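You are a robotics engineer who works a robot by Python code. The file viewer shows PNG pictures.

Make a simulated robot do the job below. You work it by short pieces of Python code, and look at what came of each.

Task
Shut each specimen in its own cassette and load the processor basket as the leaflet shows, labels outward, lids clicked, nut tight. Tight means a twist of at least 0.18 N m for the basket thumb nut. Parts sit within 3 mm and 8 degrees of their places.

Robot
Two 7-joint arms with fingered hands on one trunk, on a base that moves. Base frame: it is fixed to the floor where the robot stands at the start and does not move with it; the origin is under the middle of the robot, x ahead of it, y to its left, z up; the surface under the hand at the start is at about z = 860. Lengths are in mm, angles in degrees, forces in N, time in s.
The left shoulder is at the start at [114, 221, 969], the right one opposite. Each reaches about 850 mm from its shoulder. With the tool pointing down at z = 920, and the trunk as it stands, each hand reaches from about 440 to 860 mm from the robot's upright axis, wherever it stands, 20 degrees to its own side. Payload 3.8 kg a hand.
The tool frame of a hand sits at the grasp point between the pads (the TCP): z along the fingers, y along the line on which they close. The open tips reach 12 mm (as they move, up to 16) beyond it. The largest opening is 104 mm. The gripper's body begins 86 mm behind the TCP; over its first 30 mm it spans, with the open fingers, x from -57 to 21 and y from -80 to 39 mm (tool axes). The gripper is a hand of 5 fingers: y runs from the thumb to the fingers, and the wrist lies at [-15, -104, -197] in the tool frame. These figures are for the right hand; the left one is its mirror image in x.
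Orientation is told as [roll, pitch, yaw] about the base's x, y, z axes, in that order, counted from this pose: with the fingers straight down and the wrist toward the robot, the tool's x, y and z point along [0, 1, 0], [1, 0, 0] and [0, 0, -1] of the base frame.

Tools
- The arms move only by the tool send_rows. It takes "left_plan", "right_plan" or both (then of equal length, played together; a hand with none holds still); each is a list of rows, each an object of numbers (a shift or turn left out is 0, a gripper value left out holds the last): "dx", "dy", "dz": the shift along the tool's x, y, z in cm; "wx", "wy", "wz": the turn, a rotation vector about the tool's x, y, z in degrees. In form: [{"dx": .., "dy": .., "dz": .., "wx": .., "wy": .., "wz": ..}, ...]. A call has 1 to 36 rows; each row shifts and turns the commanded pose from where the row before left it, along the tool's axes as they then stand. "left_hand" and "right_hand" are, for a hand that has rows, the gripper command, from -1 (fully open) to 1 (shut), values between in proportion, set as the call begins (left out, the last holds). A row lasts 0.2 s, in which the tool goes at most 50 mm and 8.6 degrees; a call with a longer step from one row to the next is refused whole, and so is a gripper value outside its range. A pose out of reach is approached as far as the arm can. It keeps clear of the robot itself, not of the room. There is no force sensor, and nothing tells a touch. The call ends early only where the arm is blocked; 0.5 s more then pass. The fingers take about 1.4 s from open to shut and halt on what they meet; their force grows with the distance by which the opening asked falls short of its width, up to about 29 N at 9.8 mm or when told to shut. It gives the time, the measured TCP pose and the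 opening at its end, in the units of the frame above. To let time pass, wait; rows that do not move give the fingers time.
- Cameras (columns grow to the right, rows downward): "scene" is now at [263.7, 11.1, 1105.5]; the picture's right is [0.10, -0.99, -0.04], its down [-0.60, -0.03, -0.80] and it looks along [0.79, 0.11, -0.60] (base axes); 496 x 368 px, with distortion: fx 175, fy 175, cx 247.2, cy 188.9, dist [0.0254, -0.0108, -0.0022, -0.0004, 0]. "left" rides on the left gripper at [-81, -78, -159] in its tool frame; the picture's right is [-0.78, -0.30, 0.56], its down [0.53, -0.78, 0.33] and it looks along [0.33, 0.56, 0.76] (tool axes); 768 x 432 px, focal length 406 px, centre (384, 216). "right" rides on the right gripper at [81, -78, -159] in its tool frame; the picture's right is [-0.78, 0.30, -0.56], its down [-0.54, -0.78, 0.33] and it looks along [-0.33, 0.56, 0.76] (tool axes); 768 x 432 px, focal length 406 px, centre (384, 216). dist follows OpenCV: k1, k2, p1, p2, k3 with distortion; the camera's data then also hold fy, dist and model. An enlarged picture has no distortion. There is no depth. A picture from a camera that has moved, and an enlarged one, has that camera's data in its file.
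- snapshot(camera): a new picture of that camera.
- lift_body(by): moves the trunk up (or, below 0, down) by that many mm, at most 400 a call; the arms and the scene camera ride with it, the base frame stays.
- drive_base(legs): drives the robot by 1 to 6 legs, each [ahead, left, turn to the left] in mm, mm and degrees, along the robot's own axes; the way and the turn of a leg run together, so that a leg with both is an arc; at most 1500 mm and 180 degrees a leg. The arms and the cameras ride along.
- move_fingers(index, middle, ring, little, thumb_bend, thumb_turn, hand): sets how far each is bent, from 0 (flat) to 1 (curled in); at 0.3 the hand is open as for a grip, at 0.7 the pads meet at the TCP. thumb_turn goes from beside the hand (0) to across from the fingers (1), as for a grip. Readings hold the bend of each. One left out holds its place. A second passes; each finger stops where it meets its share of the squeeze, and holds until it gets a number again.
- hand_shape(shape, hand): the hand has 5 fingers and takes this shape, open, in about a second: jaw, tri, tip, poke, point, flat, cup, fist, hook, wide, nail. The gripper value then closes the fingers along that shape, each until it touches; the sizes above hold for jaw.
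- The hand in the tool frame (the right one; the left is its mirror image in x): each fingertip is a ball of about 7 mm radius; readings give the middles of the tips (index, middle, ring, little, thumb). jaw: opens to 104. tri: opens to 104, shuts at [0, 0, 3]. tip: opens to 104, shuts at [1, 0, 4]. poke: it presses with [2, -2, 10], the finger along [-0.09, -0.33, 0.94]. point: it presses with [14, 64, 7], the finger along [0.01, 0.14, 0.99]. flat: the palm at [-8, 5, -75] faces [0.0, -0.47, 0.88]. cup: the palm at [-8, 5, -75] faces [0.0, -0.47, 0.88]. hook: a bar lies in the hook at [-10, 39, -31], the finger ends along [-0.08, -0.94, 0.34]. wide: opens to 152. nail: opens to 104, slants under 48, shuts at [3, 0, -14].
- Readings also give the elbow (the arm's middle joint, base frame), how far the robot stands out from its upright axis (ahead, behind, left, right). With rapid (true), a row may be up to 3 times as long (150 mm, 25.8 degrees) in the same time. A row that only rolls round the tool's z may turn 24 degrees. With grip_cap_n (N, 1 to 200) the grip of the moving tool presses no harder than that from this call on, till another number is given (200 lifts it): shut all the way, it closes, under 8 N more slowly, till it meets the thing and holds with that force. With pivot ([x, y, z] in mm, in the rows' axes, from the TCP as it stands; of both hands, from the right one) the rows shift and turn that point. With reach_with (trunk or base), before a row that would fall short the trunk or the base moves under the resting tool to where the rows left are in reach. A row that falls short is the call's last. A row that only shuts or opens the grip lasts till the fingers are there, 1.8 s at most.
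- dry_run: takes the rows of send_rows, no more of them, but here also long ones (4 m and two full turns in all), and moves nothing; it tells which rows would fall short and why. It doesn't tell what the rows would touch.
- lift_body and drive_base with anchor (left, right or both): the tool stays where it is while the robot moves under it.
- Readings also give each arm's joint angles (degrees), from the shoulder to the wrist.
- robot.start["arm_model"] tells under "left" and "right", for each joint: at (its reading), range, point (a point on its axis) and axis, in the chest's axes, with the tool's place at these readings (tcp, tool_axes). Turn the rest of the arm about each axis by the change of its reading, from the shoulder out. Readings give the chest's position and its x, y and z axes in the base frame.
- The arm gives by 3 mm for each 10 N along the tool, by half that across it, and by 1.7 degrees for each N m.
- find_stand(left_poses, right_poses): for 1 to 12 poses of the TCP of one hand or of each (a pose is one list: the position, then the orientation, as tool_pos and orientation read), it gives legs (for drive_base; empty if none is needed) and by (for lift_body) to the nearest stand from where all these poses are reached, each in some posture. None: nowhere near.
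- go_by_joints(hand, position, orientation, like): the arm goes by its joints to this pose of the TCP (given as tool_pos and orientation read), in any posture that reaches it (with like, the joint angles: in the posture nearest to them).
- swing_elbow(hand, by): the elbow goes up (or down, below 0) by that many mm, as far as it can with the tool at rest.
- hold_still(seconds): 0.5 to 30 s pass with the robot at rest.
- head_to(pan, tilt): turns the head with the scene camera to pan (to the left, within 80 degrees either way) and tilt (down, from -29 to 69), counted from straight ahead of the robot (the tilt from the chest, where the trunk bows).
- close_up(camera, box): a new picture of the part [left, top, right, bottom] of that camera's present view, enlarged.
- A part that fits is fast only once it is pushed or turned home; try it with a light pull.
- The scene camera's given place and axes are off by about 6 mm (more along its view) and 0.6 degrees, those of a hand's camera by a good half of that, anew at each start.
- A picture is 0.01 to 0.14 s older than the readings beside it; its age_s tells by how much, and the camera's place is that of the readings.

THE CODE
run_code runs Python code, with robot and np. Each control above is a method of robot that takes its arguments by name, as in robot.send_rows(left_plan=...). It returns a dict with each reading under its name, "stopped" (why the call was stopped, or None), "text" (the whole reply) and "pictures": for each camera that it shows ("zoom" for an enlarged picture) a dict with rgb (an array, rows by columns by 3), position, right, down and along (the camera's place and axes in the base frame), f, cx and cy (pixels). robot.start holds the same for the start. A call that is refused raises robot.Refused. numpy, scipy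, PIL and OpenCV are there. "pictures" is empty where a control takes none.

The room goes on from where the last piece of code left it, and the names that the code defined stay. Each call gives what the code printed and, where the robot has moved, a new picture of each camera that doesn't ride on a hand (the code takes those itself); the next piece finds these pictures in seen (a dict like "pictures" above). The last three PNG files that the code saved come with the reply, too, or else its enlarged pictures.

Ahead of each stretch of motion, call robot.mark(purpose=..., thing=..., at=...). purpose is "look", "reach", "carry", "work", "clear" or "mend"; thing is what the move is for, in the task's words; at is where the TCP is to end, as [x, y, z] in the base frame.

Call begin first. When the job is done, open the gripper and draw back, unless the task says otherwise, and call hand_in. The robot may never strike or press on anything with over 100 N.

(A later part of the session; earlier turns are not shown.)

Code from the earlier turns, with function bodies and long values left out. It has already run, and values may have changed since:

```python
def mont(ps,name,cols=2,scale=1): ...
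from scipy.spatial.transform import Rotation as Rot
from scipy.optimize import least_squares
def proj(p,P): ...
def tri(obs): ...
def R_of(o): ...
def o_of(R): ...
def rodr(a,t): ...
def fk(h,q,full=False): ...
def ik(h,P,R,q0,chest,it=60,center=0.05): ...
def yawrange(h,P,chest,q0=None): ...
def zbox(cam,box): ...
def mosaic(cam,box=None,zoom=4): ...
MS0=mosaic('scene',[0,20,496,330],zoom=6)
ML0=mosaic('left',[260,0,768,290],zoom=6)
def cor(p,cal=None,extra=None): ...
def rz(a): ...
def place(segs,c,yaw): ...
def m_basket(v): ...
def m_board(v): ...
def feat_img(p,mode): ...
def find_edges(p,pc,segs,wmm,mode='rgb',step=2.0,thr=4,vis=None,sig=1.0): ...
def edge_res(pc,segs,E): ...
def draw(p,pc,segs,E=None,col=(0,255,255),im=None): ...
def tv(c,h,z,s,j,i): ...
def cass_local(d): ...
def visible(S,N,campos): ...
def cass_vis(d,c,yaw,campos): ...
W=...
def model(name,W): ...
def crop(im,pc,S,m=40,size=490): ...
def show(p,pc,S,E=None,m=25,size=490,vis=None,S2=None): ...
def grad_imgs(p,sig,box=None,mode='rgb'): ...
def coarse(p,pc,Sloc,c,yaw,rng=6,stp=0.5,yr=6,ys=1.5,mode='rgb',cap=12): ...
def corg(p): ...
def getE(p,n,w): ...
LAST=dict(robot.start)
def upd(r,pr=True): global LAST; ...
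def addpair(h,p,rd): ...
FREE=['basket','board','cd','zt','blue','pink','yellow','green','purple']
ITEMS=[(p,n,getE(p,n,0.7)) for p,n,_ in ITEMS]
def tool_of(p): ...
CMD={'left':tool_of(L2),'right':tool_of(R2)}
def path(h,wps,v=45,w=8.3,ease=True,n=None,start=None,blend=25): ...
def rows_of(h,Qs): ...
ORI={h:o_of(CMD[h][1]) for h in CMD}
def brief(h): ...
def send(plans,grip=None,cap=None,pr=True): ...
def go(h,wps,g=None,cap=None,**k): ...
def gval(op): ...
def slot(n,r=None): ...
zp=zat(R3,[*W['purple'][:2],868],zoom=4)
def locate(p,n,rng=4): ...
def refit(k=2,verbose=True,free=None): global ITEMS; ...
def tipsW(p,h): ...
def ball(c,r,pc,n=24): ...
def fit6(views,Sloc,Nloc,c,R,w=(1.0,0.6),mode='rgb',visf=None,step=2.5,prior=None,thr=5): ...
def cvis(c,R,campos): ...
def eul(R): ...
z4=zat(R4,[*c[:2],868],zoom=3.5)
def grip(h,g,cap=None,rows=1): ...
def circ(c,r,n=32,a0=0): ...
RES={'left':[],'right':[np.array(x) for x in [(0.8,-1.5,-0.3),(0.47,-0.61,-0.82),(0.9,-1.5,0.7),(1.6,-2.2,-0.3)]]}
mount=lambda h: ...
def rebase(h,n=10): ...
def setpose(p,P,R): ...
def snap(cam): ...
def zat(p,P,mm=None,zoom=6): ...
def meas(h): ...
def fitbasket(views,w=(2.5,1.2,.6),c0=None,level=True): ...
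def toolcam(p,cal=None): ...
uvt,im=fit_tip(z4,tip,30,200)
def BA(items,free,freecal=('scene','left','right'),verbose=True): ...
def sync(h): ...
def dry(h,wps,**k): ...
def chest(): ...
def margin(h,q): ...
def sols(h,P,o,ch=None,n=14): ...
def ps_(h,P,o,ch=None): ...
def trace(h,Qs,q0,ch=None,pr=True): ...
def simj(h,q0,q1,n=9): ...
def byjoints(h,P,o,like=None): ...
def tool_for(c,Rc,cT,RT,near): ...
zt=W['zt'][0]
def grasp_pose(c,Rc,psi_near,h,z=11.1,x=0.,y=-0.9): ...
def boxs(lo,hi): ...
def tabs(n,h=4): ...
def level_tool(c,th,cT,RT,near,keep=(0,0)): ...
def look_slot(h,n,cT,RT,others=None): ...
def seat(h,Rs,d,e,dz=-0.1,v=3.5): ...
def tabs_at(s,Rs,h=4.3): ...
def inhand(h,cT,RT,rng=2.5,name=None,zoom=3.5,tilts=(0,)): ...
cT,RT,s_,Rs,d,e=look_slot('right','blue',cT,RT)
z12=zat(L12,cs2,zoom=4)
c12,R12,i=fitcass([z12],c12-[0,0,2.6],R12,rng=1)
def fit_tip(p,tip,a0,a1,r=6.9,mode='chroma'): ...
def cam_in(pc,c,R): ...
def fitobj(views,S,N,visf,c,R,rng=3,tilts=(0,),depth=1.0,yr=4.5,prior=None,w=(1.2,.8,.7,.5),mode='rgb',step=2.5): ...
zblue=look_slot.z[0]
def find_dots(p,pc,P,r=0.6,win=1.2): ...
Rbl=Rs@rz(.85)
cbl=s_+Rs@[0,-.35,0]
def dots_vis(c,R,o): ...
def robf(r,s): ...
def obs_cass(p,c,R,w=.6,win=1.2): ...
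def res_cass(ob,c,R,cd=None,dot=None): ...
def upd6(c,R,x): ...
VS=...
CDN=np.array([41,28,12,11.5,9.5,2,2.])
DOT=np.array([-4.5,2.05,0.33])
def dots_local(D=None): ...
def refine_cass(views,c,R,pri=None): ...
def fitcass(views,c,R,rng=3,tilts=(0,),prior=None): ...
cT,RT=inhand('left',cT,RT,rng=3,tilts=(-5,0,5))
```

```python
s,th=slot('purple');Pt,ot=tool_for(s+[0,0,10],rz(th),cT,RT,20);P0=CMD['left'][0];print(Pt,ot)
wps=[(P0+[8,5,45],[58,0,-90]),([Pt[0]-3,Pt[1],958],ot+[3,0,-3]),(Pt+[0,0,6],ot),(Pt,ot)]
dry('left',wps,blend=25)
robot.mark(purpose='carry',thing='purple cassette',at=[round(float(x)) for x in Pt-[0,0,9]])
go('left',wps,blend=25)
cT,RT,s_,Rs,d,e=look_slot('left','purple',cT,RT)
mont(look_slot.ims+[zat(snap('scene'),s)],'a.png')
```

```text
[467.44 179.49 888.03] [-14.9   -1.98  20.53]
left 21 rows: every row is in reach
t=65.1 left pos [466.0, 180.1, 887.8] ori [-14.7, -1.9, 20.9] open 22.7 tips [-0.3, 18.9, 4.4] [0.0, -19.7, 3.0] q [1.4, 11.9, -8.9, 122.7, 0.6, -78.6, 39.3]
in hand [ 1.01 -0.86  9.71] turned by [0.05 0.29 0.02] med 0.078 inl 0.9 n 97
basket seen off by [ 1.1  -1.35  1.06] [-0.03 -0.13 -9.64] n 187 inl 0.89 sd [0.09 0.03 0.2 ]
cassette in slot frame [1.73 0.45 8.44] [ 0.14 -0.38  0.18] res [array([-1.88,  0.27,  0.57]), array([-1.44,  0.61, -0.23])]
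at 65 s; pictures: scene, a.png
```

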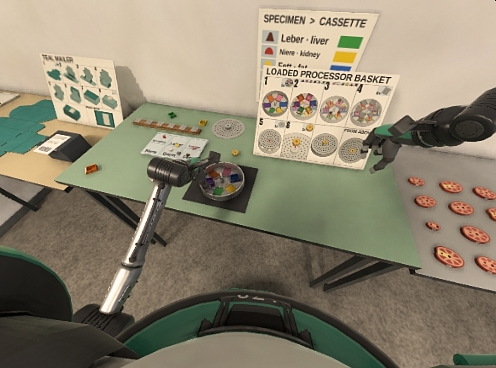

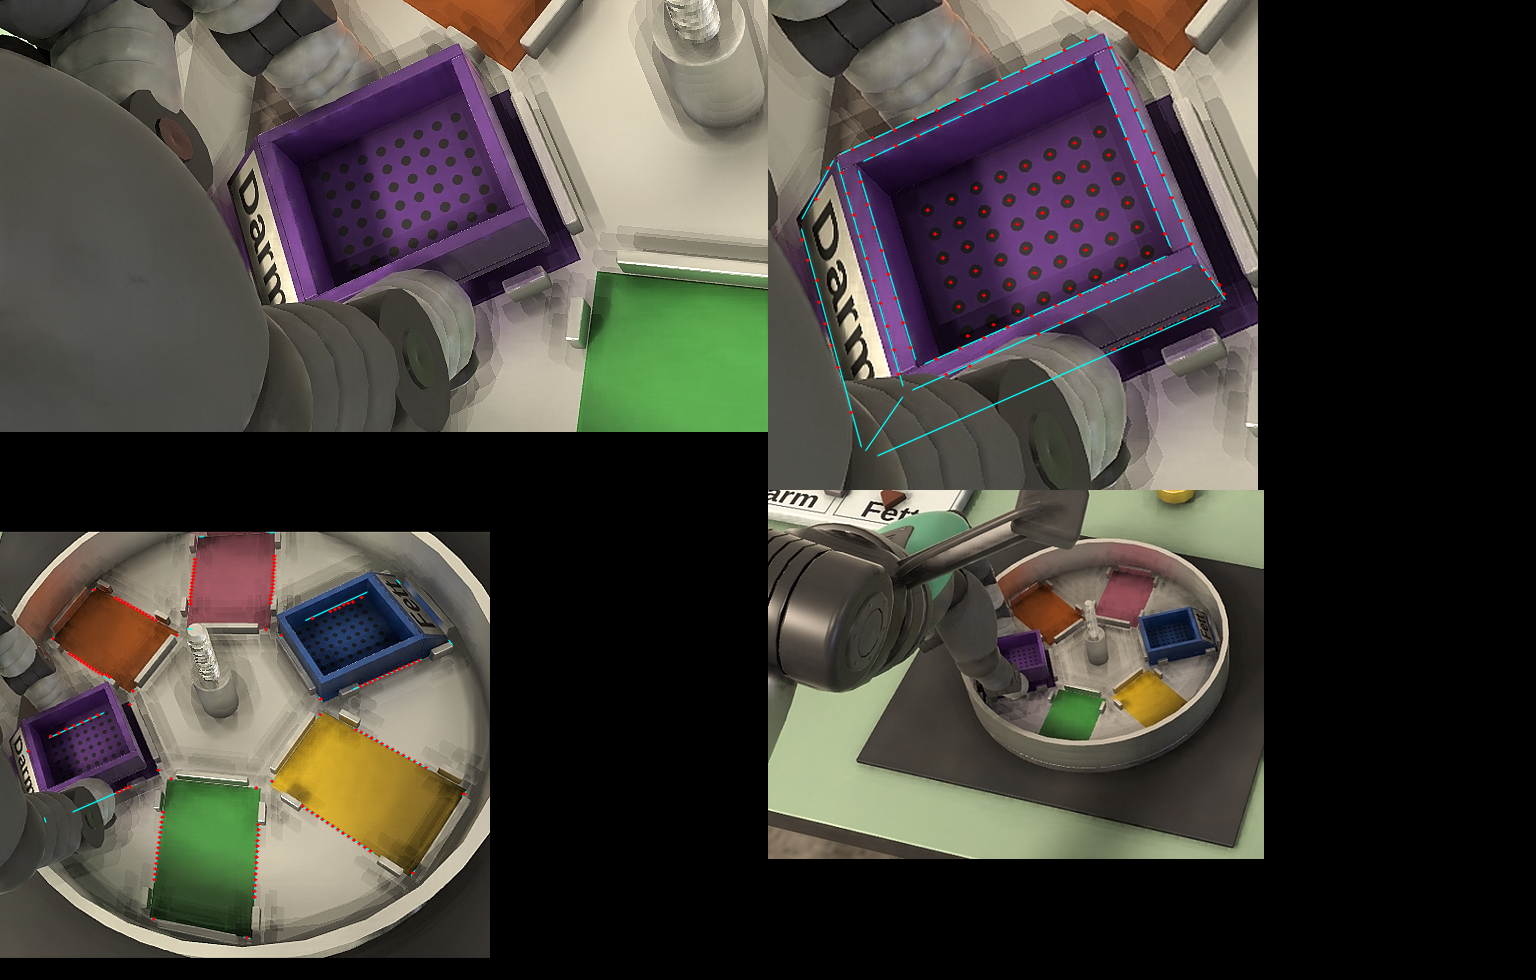

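```python
def nudge(h,Rs,d,e,zto,gain=1.0,rows=2):
    P,R=CMD[h];o=ORI[h].copy();o0=o.copy();o[2]-=e[2]
    lat=-(Rs@[d[0],d[1],0])*gain;lat[2]=zto-d[2]
    send({h:[np.r_[P+lat*t,o0+(o-o0)*t] for t in np.linspace(0,1,rows+1)[1:]]})
nudge('left',Rs,d,e,6.0)
cT,RT,s_,Rs,d,e=look_slot('left','purple',cT,RT)
mont(look_slot.ims[:2],'a.png')
```

```text
t=65.9 left pos [467.3, 178.6, 884.3] ori [-14.7, -1.9, 20.3] open 22.7 tips [-0.3, 18.9, 4.4] [0.0, -19.7, 3.0] q [1.6, 12.0, -9.1, 122.1, 0.9, -78.1, 39.0]
in hand [ 1.02 -0.85  9.74] turned by [ 0.03 -0.1   0.02] med 0.081 inl 0.92 n 96
basket seen off by [ 0.58 -1.4   0.66] [ 0.   -0.05 -9.3 ] n 190 inl 0.89 sd [0.09 0.04 0.2 ]
cassette in slot frame [-0.13 -0.8   6.31] [ 0.12 -0.21 -0.38] res [array([-1.43,  0.69,  1.17]), array([-1.16,  0.57, -1.29])]
at 66 s; pictures: scene, a.png
```

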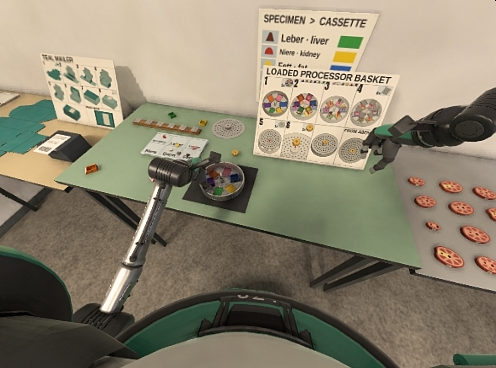

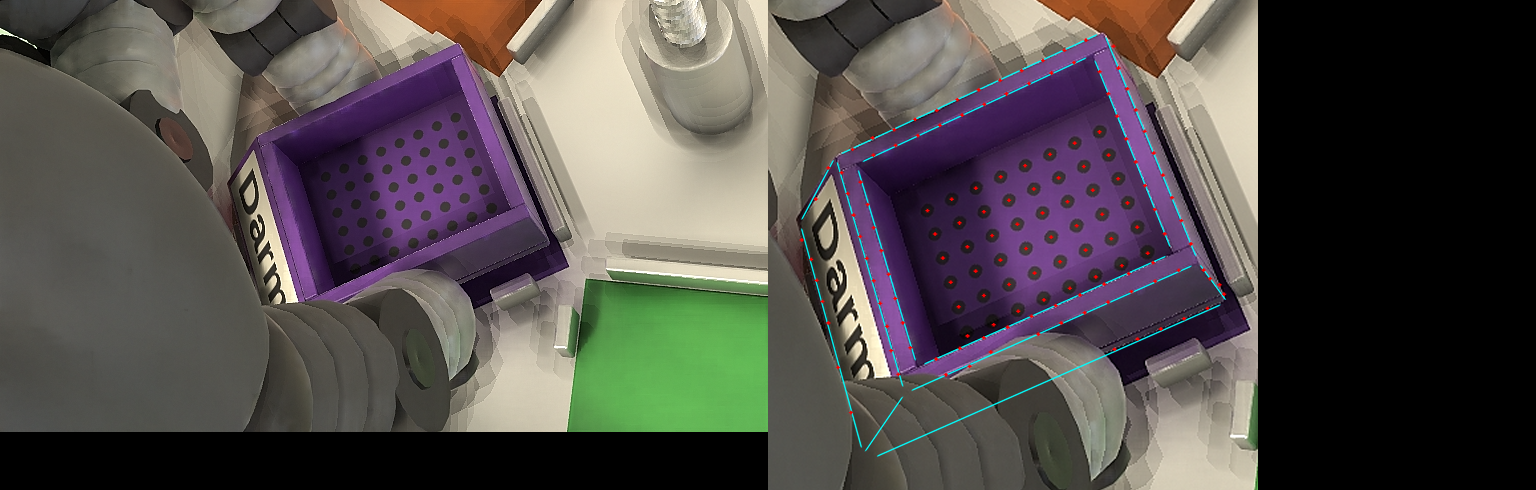

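```python
def sink(h,Rs,d,e,zto,gain=.8):
    P,R=CMD[h];o=ORI[h].copy();o[2]-=e[2]*gain
    lat=-(Rs@[d[0],d[1],0])*gain;lat[2]=0;dz=zto-d[2]
    zs=[-.3]+list(np.linspace(-.3,dz,int(np.ceil(-dz/2.2))+1)[1:])
    send({h:[np.r_[P+lat+[0,0,z],o] for z in zs]})
sink('left',Rs,d,e,1.6)
cT,RT,s_,Rs,d,e=look_slot('left','purple',cT,RT)
mont(look_slot.ims[:2],'a.png')
```

```text
t=67.0 left pos [467.5, 177.4, 882.3] ori [-14.7, -1.9, 20.8] open 22.7 tips [-0.3, 18.9, 4.4] [0.0, -19.7, 3.0] q [1.2, 11.7, -9.4, 121.9, 0.0, -77.6, 39.6]
in hand [ 1.14 -0.86  9.61] turned by [-0.03 -0.1   0.13] med 0.077 inl 0.87 n 98
basket seen off by [ 0.67 -0.52 -0.21] [-0.06 -0.13 -9.52] n 181 inl 0.91 sd [0.09 0.04 0.19]
cassette in slot frame [-0.68  0.44  2.65] [ 0.09 -0.22  0.03] res [array([ 0.79, -0.16,  2.49]), array([-0.33, -0.5 ,  1.42])]
at 67 s; pictures: scene, a.png
```

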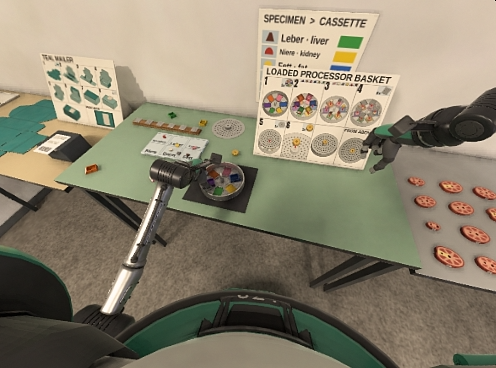

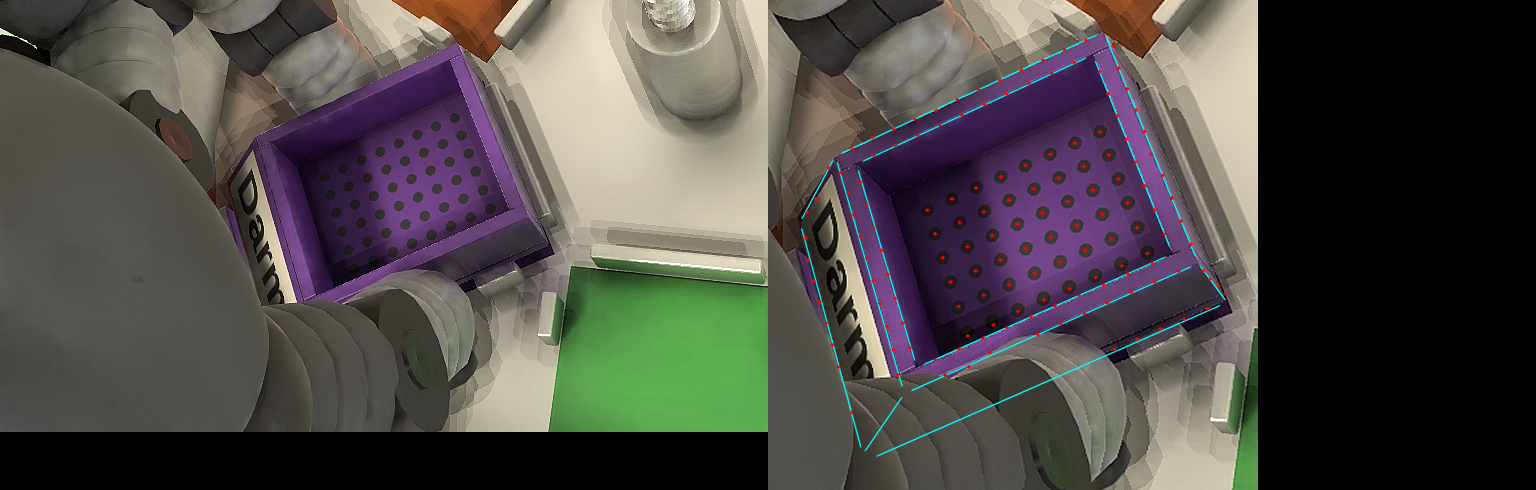

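```python
robot.mark(purpose='clear',thing='purple cassette',at=[468,190,940])
grip('left',gval(39),rows=1)
P,R=CMD['left'];cT=cT+R.T@[0,0,-2.6]
cT,RT,s_,Rs,d,e=look_slot('left','purple',cT,RT)
SEAT={'blue':np.array([0,0,.9]),'purple':np.r_[d[:2],e[2]]}
mont(look_slot.ims[:2],'a.png')
```

```text
t=68.5 left pos [467.5, 177.4, 882.2] ori [-14.7, -1.8, 20.8] open 40.7 tips [-0.3, 26.4, 4.2] [0.0, -31.8, 3.3] q [1.2, 11.7, -9.4, 121.9, 0.1, -77.6, 39.6]
in hand [ 2.02 -1.11 12.01] turned by [ 0.25 -0.46 -0.43] med 0.071 inl 0.83 n 114
basket seen off by [ 0.54 -0.47  0.01] [-0.13 -0.25 -9.52] n 185 inl 0.91 sd [0.09 0.04 0.21]
cassette in slot frame [-0.52  0.51 -0.02] [0.5  0.13 0.37] res [array([ 0.81, -0.19,  2.45]), array([-0.33, -0.5 ,  1.32])]
at 69 s; pictures: scene, a.png
```

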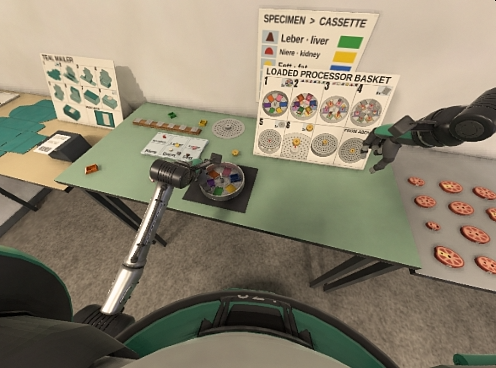

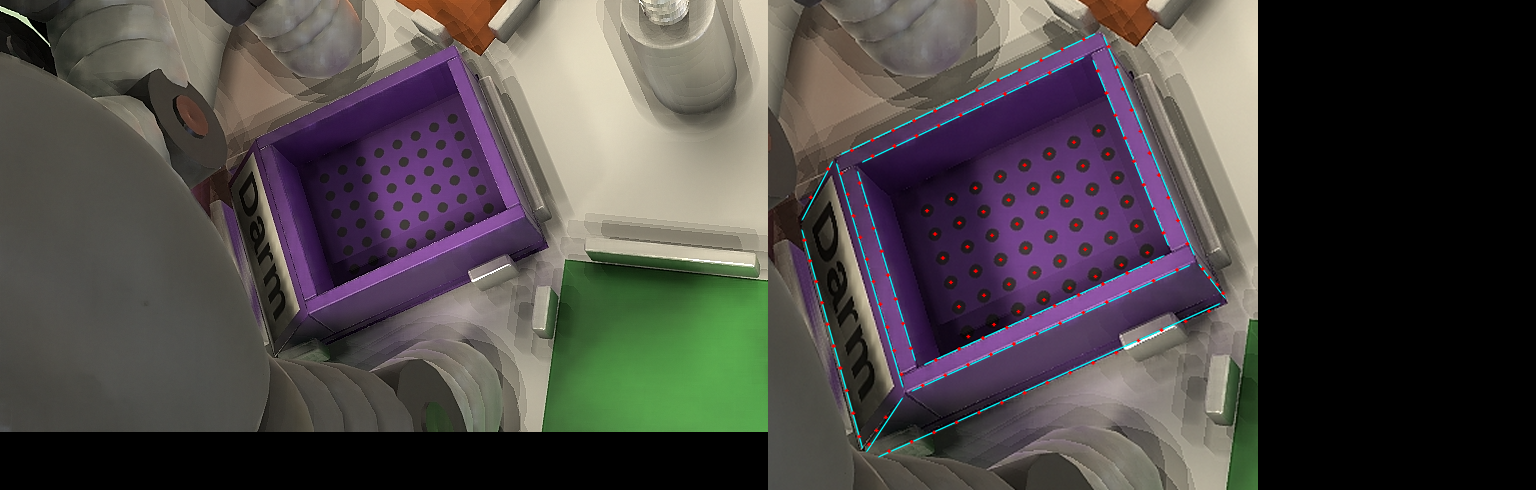

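```python
def rdpose(h,p):
    return (p['raw'][0]+np.array(LAST[h+'_tool_pos']))/2,Rot.from_matrix([p['raw'][1],R_of(LAST[h+'_orientation'])]).mean().as_matrix()
def additem(h,p,z,n,w=2.0):
    """store an enlarged hand picture for the calibration, at the pose that the readings give"""
    q={k:v for k,v in z.items()};setpose(q,*rdpose(h,p));q['grp']=z['grp']+'r'
    if n=='basket':
        c,Rb,i=fitbasket([q],w=(3,1.5,.7,.5));E=i['Es'][0][1]
        E=E[np.abs(edge_res(corg(q),m_basket(np.r_[0,0,0,0,W['basket'][4:]])@Rb.T+c,E))<.25][::2]
    else: E=getE(q,n,w)
    ITEMS.append((q,n,E))
additem('left',inhand.last[0],look_slot.z[1],'basket')
c=W['pink'];P0=CMD['left'][0]
robot.mark(purpose='reach',thing='pink cassette',at=[490,380,873])
go('left',[(P0+[0,0,62],[-8,-1,22]),([c[0],c[1]-5,930],c[2]-90),([c[0],c[1],900],c[2]-90),([c[0],c[1],892],c[2]-90)],blend=20,g=gval(41))
def look_cass(h,n):
    c=W[n];p,P,R=meas(h);z=zat(p,[*c[:2],866],zoom=4)
    cb,Rb,i=fitcass([z],[*c[:2],W['zt'][0]],rz(c[2]),rng=4.5);print(n,cb,eul(Rb),'W',c,'inl',round(i['inl'],2),i['nd'],round(i['dmed'],3),'res',RES[h][-2:])
    look_cass.last=(p,z,i);return cb,Rb
cb,Rb=look_cass('left','pink');p,z,i=look_cass.last
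tipL=np.array(LAST['left_fingertips'][0]);zt_=zat(p,CMD['left'][0]+CMD['left'][1]@tipL,zoom=4);uvL,im=fit_tip(zt_,tipL,-20,150)
mont([p]+i['ims']+[im],'a.png')
```

```text
t=70.6 left pos [488.0, 381.0, 890.1] ori [0.3, 0.1, 45.5] open 42.0 tips [0.1, 27.8, 3.9] [-0.2, -28.9, 3.5] q [12.8, 18.7, 4.3, 107.7, -6.4, -90.6, 40.7]
pink [491.09 377.54 861.98] [  0.39   0.67 135.29] W [489.54 379.9  135.4 ] inl 0.88 42 0.015 res [array([-2.09,  0.94,  0.04]), array([-1.54,  1.1 , -1.9 ])]
tip offset mm [ 1.3  -0.94] r 6.778703891890875
at 71 s; pictures: scene, a.png
```

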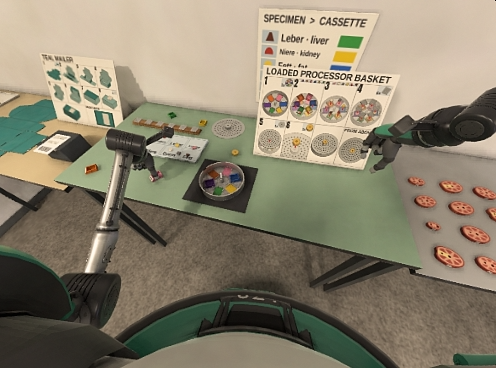

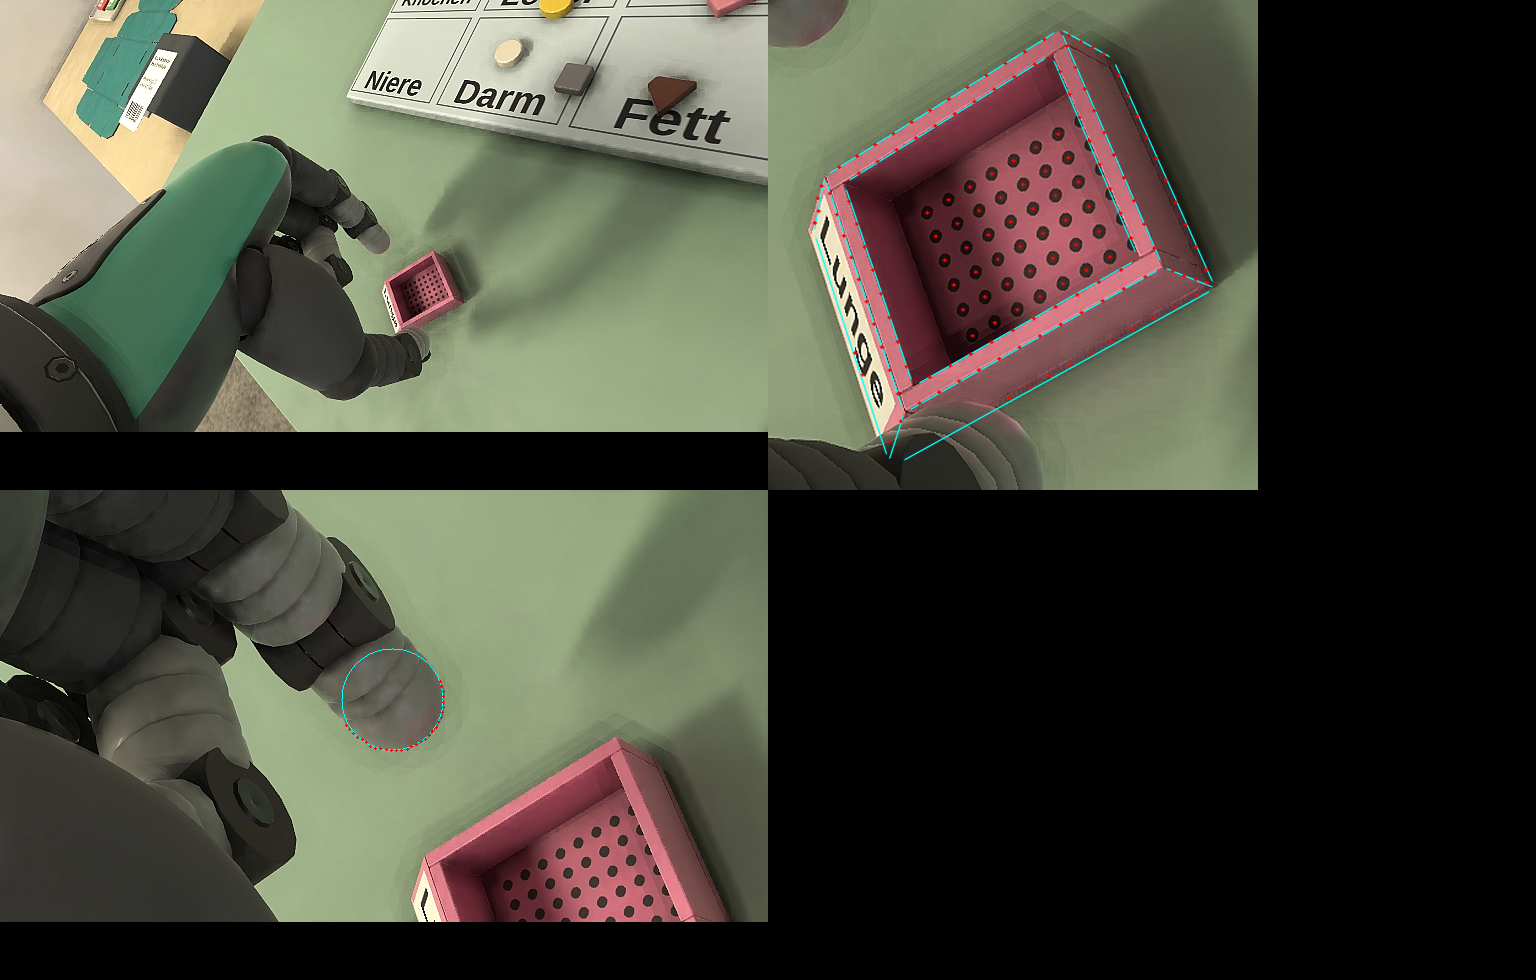

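```python
EXTRA=[lambda cal,p=z4,uv=uvt,tip=tip:(proj(toolcam(p,cal['right']),tip)-uv)*205/p['f']/0.5,
       lambda cal,p=zt_,uv=uvL,tip=tipL:(proj(toolcam(p,cal['left']),tip)-uv)*205/p['f']/0.5]
W['cd']=CDN.copy();FREE=[n for n in FREE if n!='cd']
additem('left',p,zat(p,[620,350,871],zoom=2),'board')
ITEMS=[it for it in ITEMS if it[1] in ('basket','board') or it[0]['grp'] in ('S0','L0','R0','s5.6')]
refit(1)
zt=W['zt'][0]
cb,Rb=look_cass('left','pink')
tgt,ps=grasp_pose(cb,Rb,45,'left',z=11.9,x=1.0,y=-0.5);print(tgt,ps)
```

```text
scene [ 0.72  1.43 -8.37 -0.21  0.06  0.13] +- [0.68 0.61 0.7  0.07 0.08 0.08]
left [ 1.14  0.55 -4.01  0.1   0.26  0.04] +- [0.46 0.43 0.65 0.08 0.08 0.09]
right [-2.29  1.51  4.64 -0.04 -0.19 -0.25] +- [0.44 0.43 0.64 0.07 0.08 0.08]
basket [484.53 132.28 869.12  -9.36  28.06  70.03  28.96] +- [0.39 0.39 0.6  0.08 0.05 0.07 0.04]
board [656.02 363.01 870.88  -8.05  65.04  80.    59.59  73.82] +- [0.48 0.46 0.61 0.08 0.04 0.03 0.06 0.06]
zt [860.8] +- [0.61]
cost 213.9 [('r17.1', 'basket', 15, 0.01), ('r17.1', 'board', 29, 0.02), ('r29.2', 'basket', 86, 0.04), ('l68.5r', 'basket', 73, 0.04), ('l70.6r', 'board', 76, 0.03)]
noise {'l68.5r': [-0.43, 0.05, -0.67, 0.0, 0.08, -0.03], 'l70.6r': [0.79, 0.5, 0.09, 0.02, -0.06, 0.02]} extra [array([0.2, 0.8]), array([-0.7,  0.6])]
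pink [490.22 378.41 861.95] [  0.41   0.7  135.36] W [489.38 380.6  135.26] inl 0.91 42 0.016 res [array([-2.09,  0.94,  0.04]), array([-1.54,  1.1 , -1.9 ])]
[489.86 379.47 873.85] 45.35583546048326
at 71 s; pictures: 345_zoom.png, 347_zoom.png
```

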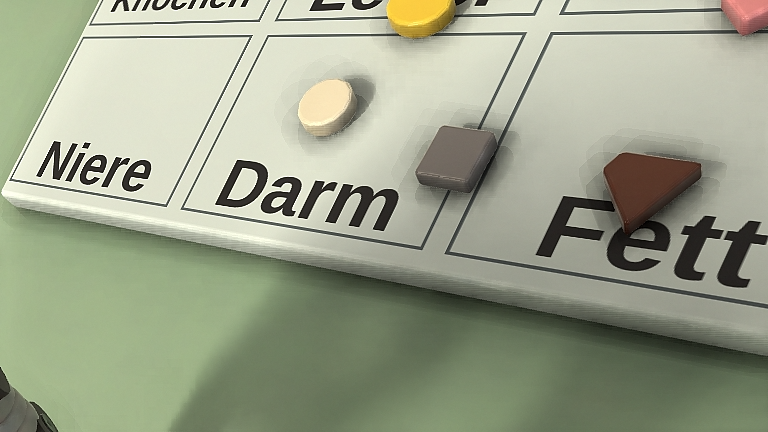

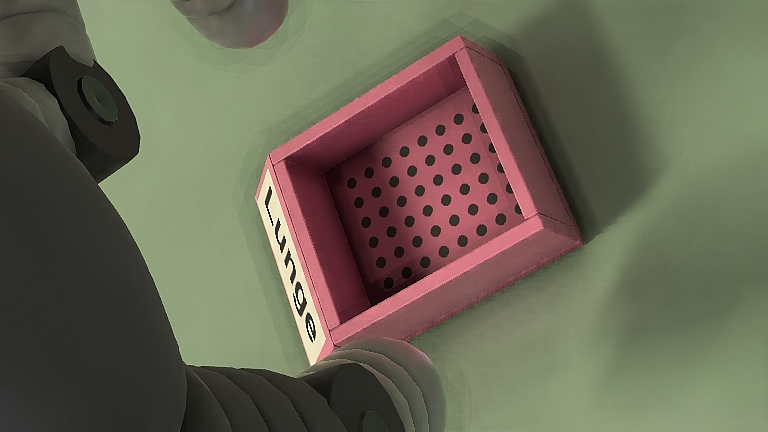

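```python
def pick_cass(h,n,cb,Rb,near):
    c=cb.copy();c[:2]=(cb[:2]*.6+W[n][:2]*.4);c[2]=min(cb[2],(cb[2]+W['zt'][0])/2)
    tgt,ps=grasp_pose(c,Rb,near,h,z=11.5,x=1.0,y=-0.6)
    go(h,[(tgt,ps)],v=11)
    grip(h,1,cap=4,rows=4)
    P,R=CMD[h];cT,RT=inhand(h,R.T@(cb-P),R.T@rz(eul(Rb)[2]),rng=3.5);return cT,RT
cT,RT=pick_cass('left','pink',cb,Rb,45)
mont([inhand.last[1],inhand.last[2]['ims'][0]],'a.png')
```

```text
t=71.4 left pos [488.6, 380.6, 871.4] ori [0.3, 0.0, 45.5] open 42.0 tips [0.1, 27.8, 3.9] [-0.2, -28.9, 3.5] q [11.6, 18.2, 4.0, 106.1, -7.1, -87.7, 41.6]
t=73.1 left pos [488.6, 380.7, 871.6] ori [0.3, -0.1, 45.6] open 22.6 tips [0.2, 16.9, 4.1] [-1.3, -21.5, 2.4] q [11.6, 18.2, 4.0, 106.1, -7.2, -87.7, 41.6]
in hand [-1.02 -2.21 11.76] turned by [ 0.1  -0.66  0.49] med 0.079 inl 0.85 n 106
at 73 s; pictures: scene, a.png
```

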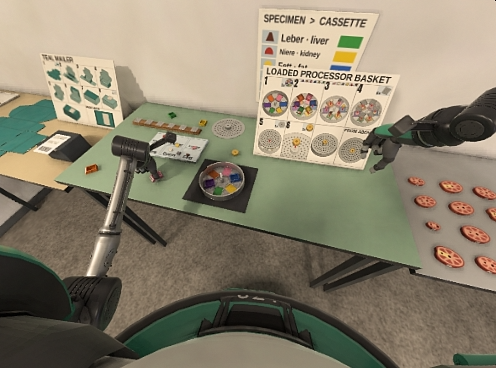

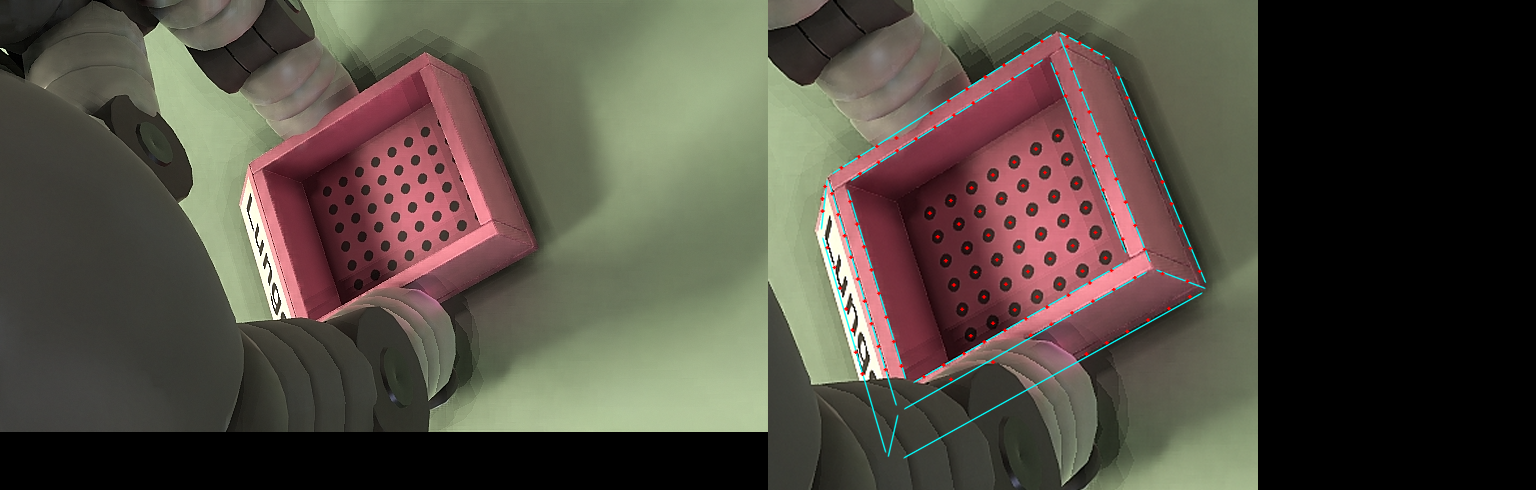

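```python
ORDER=['pink','orange','purple','green','yellow','blue']
def slot_local(n):
    k=ORDER.index(n);r=(W['basket'][4]+W['basket'][5])/2;return rz(60*k)@[r,0,0],rz(60*k)
def seat_local(n):
    s,Rk=slot_local(n);v=SEAT[n];return s+Rk@[v[0],v[1],0],Rk@rz(v[2])
def fitbasket2(views,c0=None,R0=None,skip=()):
    """basket pose from the empty slots' patches and from the seated cassettes"""
    b=W['basket'];S0_=m_basket(np.r_[0,0,0,0,b[4:]]);keep=np.repeat([n not in SEAT for n in ORDER],6)
    c=b[:3].copy() if c0 is None else np.array(c0,float);R=rz(b[3]) if R0 is None else R0
    names=[n for n in SEAT if n not in skip]
    # coarse start
    pc=corg(views[-1]);Sc=[S0_[keep]]
    for n in names:
        cl,Rl=seat_local(n);Sc.append((cass_local(CDN)[0]@Rl.T+cl)[cvis(c+R@cl,R@Rl,pc['position'])])
    bb=coarse(views[-1],cam_in(pc,c,R),np.concatenate(Sc),[0,0,0.],0,rng=4,stp=.5,yr=0,ys=1);c=c+R@bb[1]
    for w,win in ((1.3,1.3),(.9,1.1),(.5,.8)):
        O=[]
        for p in views:
            pc=corg(p);E=find_edges(p,pc,S0_@R.T+c,w,'chroma',step=1.5,thr=5,vis=keep)
            O.append((pc,E,[(seat_local(n),obs_cass(p,c+R@seat_local(n)[0],R@seat_local(n)[1],w,win)) for n in names]))
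        def f(x,raw=False):
            c2,R2=upd6(c,R,x);A=[np.zeros(0)];B=[np.zeros(0)]
            for pc,E,cs in O:
                if len(E): A.append(edge_res(pc,S0_@R2.T+c2,E))
                for (cl,Rl),ob in cs:
                    if len(ob[1]) or len(ob[2]): a,b_=res_cass(ob,c2+R2@cl,R2@Rl);A.append(a);B.append(b_)
            A,B=np.concatenate(A),np.concatenate(B)
            if raw: return A,B
            return np.r_[robf(A,.12)/.25,robf(B,.1)/.3,x/[8,8,8,.2,.2,3]]
        so=least_squares(f,np.zeros(6));A,B=f(so.x,True);c,R=upd6(c,R,so.x)
    i=dict(n=len(A),inl=float(np.mean(np.abs(A)<.2)),nd=len(B)//2,sd=np.sqrt(np.diag(np.linalg.inv(so.jac.T@so.jac))))
    Sall=np.concatenate([S0_[keep]]+[cass_local(CDN)[0][:8]@seat_local(n)[1].T+seat_local(n)[0] for n in names])
    i['ims']=[show(p,o[0],Sall@R.T+c) for p,o in zip(views,O)]
    return c,R,i
def look_slot(h,n,cT,RT,held=True):
    cT,RT=inhand(h,cT,RT);p,z,i=inhand.last;P,R=CMD[h]
    zs=[z,zat(p,W['basket'][:3],mm=150)]
    c,Rb,ib=fitbasket2(zs,skip=(n,))
    sl,Rk=slot_local(n);Rs=Rb@Rk;s=c+Rb@sl
    d=Rs.T@(P+R@cT-s);e=eul(Rs.T@R@RT)
    print('basket seen off by',c-W['basket'][:3],eul(Rb),'n',ib['n'],ib['nd'],'inl',round(ib['inl'],2),'sd',ib['sd'][:3]);print('cassette in slot frame',d,e,'res',RES[h][-2:])
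    look_slot.ims=[z['rgb'],i['ims'][0],ib['ims'][1]];look_slot.z=zs
    return cT,RT,s,Rs,d,e
def carry_cass(h,n,cT,RT,near,zc=945,via=None):
    s,th=slot(n);Pt,ot=level_tool(s+[0,0,8.5],th,cT,RT,near);P0=CMD[h][0];o0=ORI[h]
    wps=[([P0[0],P0[1],P0[2]+45],o0)]+(via or [([P0[0]*.75+Pt[0]*.25,P0[1]*.75+Pt[1]*.25,zc],o0*.7+ot*.3)])+[([Pt[0],Pt[1],zc],ot),(Pt+[0,0,7],ot),(Pt,ot)]
    robot.mark(purpose='carry',thing=n+' cassette',at=[round(float(x)) for x in Pt-[0,0,8]])
    go(h,wps,blend=22)
carry_cass('left','pink',cT,RT,-99)
cT,RT,s_,Rs,d,e=look_slot('left','pink',cT,RT)
mont(look_slot.ims,'a.png')
```

```text
t=77.9 left pos [534.3, 122.1, 889.5] ori [-0.2, 0.0, -98.8] open 22.4 tips [0.2, 16.9, 4.1] [-1.3, -21.5, 2.4] q [47.9, 16.2, -24.6, 64.6, 65.9, -96.2, -78.4]
in hand [-0.88 -1.86 12.48] turned by [-0.09  0.22 -0.32] med 0.073 inl 0.91 n 100
basket seen off by [-1.22  0.31 -0.48] [ 0.56  0.19 -9.22] n 269 98 inl 0.7 sd [0.03 0.08 0.17]
cassette in slot frame [ 1.37 -0.49  8.44] [-0.56  0.25  0.18] res [array([-1.26,  1.08,  1.05]), array([0.71, 0.13, 0.12])]
at 78 s; pictures: scene, a.png
```

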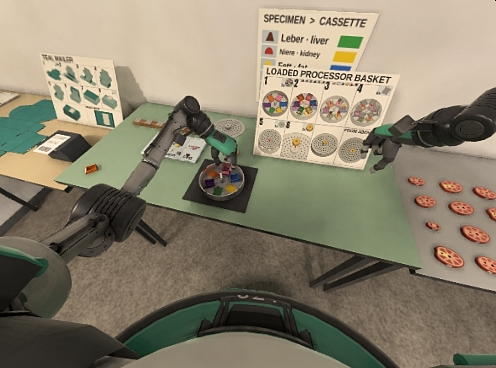

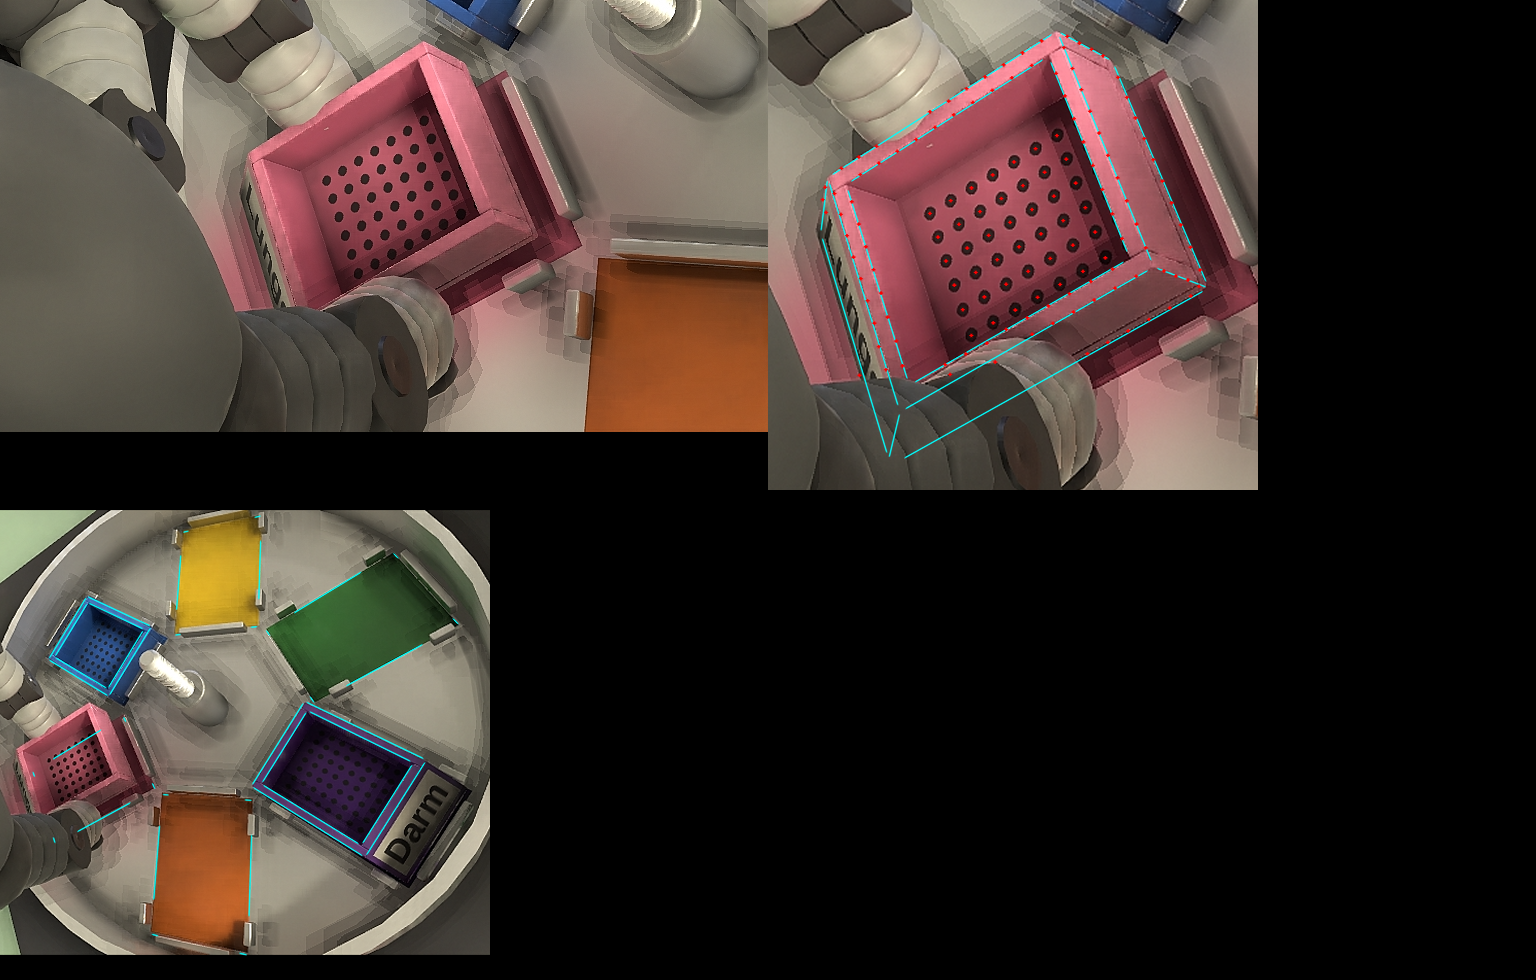

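```python
zs=look_slot.z;SE=dict(SEAT);SEAT.clear()
def fitpatch(views,names,c0=None):
    b=W['basket'];S=m_basket(np.r_[0,0,0,0,b[4:]]);keep=np.repeat([n in names for n in ORDER],6);N=np.tile([[0,0,1.],[0,0,1.]],(len(S),1,1))
    return fit6(views,S,N,b[:3] if c0 is None else c0,rz(b[3]),w=(2.5,1.2,.7,.5),mode='chroma',step=1.5,prior=[8,8,8,.2,.2,3],visf=lambda *a:keep)
SEAT.update(SE)
c,Rb,ib=fitpatch(zs,['pink','orange','green','yellow']);print(c-W['basket'][:3],eul(Rb),ib['inl'],ib['med'],ib['sd'])
P,R=CMD['left']
def inslot(n,c,Rb,cc,Rc): sl,Rk=slot_local(n);Rs=Rb@Rk;return Rs.T@(cc-c-Rb@sl),eul(Rs.T@Rc)
print('pink',inslot('pink',c,Rb,P+R@cT,R@RT))
ims=[]
for n in ('blue','purple'):
    cl,Rl=seat_local(n);z=zat(inhand.last[0],c+Rb@cl+[0,0,6],mm=52);cc,Rc,i=fitcass([z],c+Rb@cl,Rb@Rl,rng=1.5);print(n,inslot(n,c,Rb,cc,Rc),SEAT[n],i['inl'],i['dmed']);ims+=i['ims']
mont(ims,'a.png',scale=1.4)
```

```text
[-1.45 -0.09 -0.7 ] [-0.07 -0.08 -9.43] 0.9242424242424242 0.03531191208748491 [0.05 0.11 0.24 0.13 0.15 0.06]
pink (array([1.57, 0.04, 8.41]), array([0.07, 0.52, 0.4 ]))
blue (array([-0.58,  0.79, -0.21]), array([ 0.95, -0.03,  0.33])) [0.  0.  0.9] 0.9242424242424242 0.019189486629567716
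purple (array([-0.3 ,  0.42,  0.18]), array([ 0.74, -0.26,  0.29])) [-0.52  0.51  0.37] 0.9444444444444444 0.024960723445322887
at 78 s; pictures: a.png
```

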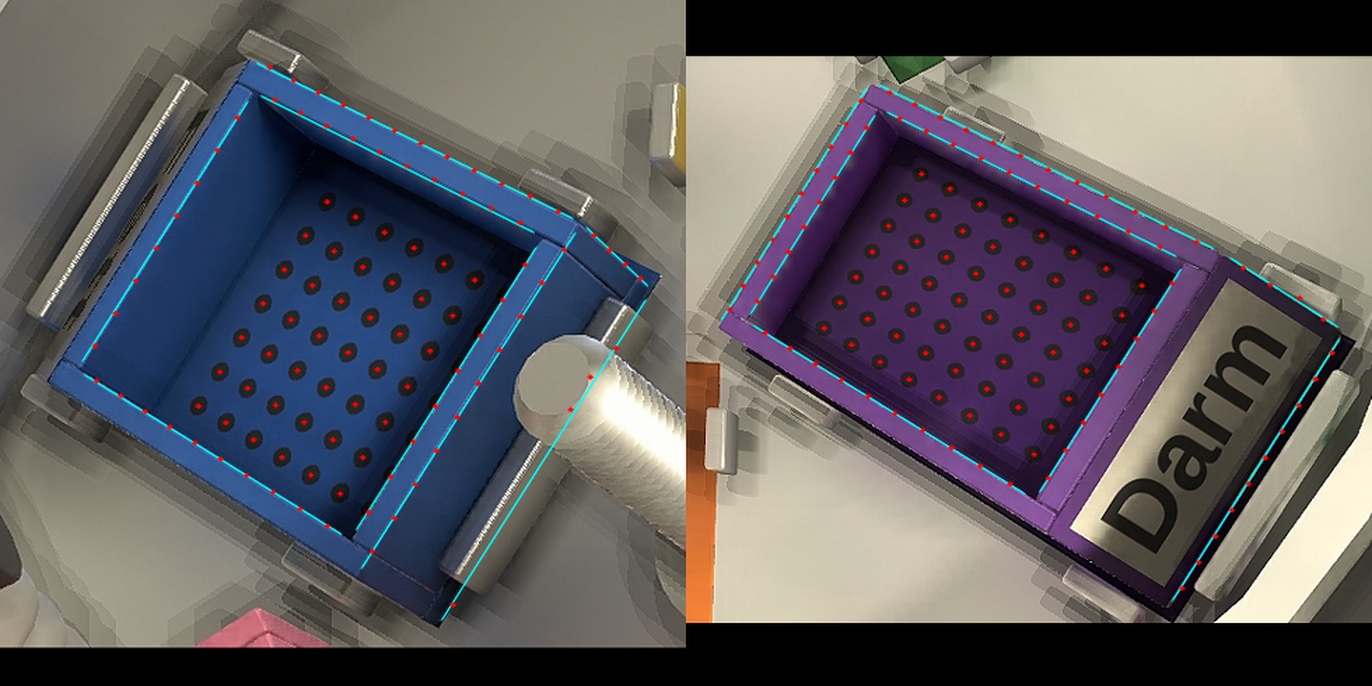

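```python
DOT[2]=0.5
SEAT['blue']=np.array([-.58,.62,.33]);SEAT['purple']=np.array([-.4,.32,.33])
cT,RT,s_,Rs,d,e=look_slot('left','pink',cT,RT)
nudge('left',Rs,d,e,5.8,gain=.9)
cT,RT,s_,Rs,d,e=look_slot('left','pink',cT,RT)
mont(look_slot.ims[:2],'a.png')
```

```text
in hand [-0.67 -1.47 12.93] turned by [-0.55  0.08  0.09] med 0.046 inl 0.94 n 100
basket seen off by [-1.47 -0.18 -0.82] [-0.18 -0.06 -9.49] n 271 98 inl 0.9 sd [0.03 0.06 0.14]
cassette in slot frame [ 1.79 -0.23  8.1 ] [-0.37  0.41  0.35] res [array([-1.26,  1.08,  1.05]), array([0.71, 0.13, 0.12])]
t=78.6 left pos [532.0, 121.8, 886.8] ori [-0.2, 0.0, -99.3] open 22.4 tips [0.2, 16.9, 4.1] [-1.3, -21.5, 2.4] q [47.5, 16.2, -24.7, 64.9, 66.0, -96.2, -78.7]
in hand [-0.67 -1.47 12.95] turned by [ 0.02 -0.05  0.04] med 0.051 inl 0.93 n 106
basket seen off by [-0.78  0.08 -0.53] [-0.16 -0.07 -9.39] n 263 98 inl 0.89 sd [0.03 0.07 0.14]
cassette in slot frame [-0.45 -0.46  5.48] [-0.37  0.48 -0.14] res [array([-0.76,  0.91,  0.89]), array([-0.04, -0.64, -0.28])]
at 79 s; pictures: scene, a.png
```

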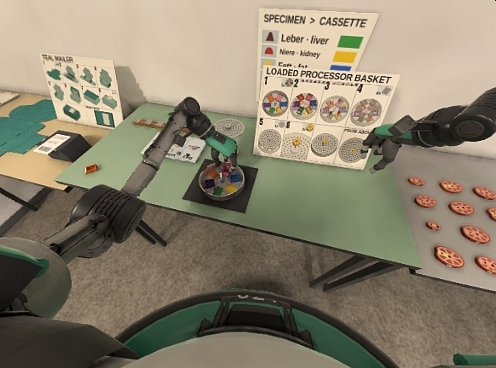

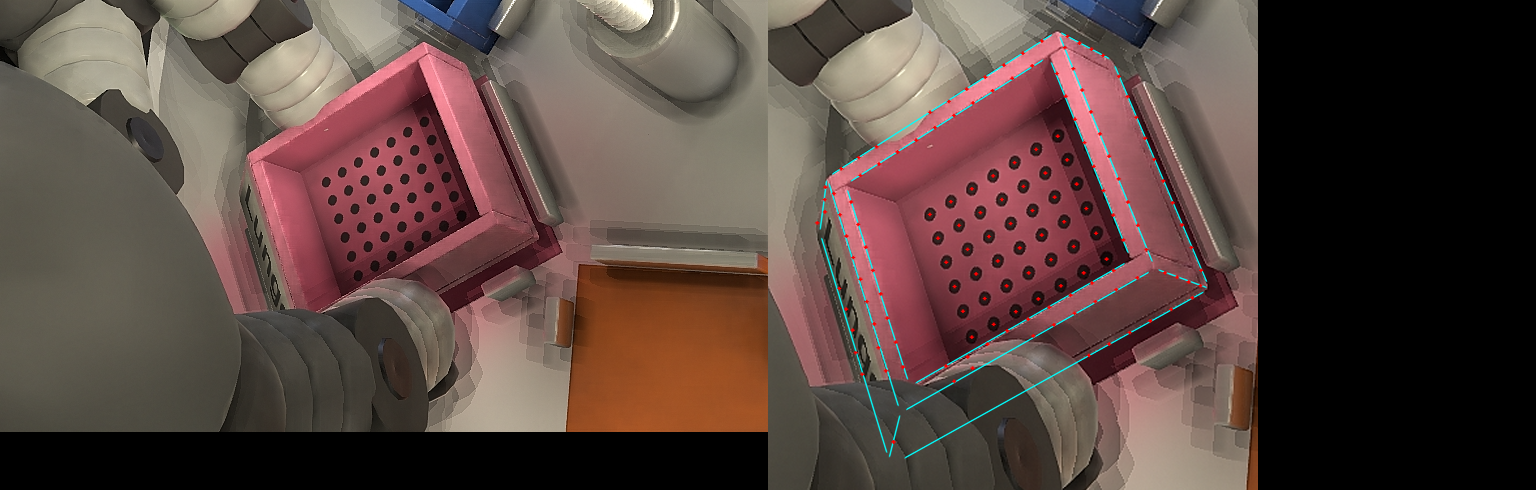

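```python
def finish_cass(h,n,cT,RT,Rs,d,e):
    sink(h,Rs,d,e,0.1)
    cT,RT,s_,Rs,d,e=look_slot(h,n,cT,RT)
    if d[2]<2.0 and max(abs(e[0]),abs(e[1]))<3:
        robot.mark(purpose='clear',thing=n+' cassette',at=[round(float(x)) for x in CMD[h][0]+[0,0,60]])
        grip(h,gval(39),rows=1)
        cT,RT,s_,Rs,d,e=look_slot(h,n,cT+[0,0,max(d[2],0)],RT);SEAT[n]=np.r_[d[:2],e[2]];print('RELEASED')
    mont(look_slot.ims[:2],'a.png');return cT,RT,s_,Rs,d,e
cT,RT,s_,Rs,d,e=finish_cass('left','pink',cT,RT,Rs,d,e)
```

```text
t=79.8 left pos [532.5, 122.0, 881.0] ori [-0.2, 0.0, -99.4] open 22.5 tips [0.2, 16.9, 4.1] [-1.3, -21.5, 2.4] q [47.3, 16.1, -24.9, 64.1, 65.8, -95.6, -79.5]
in hand [-0.07 -1.28 13.64] turned by [ 5.33  1.53 -1.63] med 0.103 inl 0.71 n 99
basket seen off by [-0.73  0.31  0.37] [-0.16 -0.06 -9.24] n 250 98 inl 0.91 sd [0.03 0.07 0.14]
cassette in slot frame [ 0.48 -0.63 -1.48] [ 4.95 -1.12  1.41] res [array([-0.1 ,  0.43, -0.69]), array([ 0.04, -0.74, -0.7 ])]
at 80 s; pictures: scene, a.png
```

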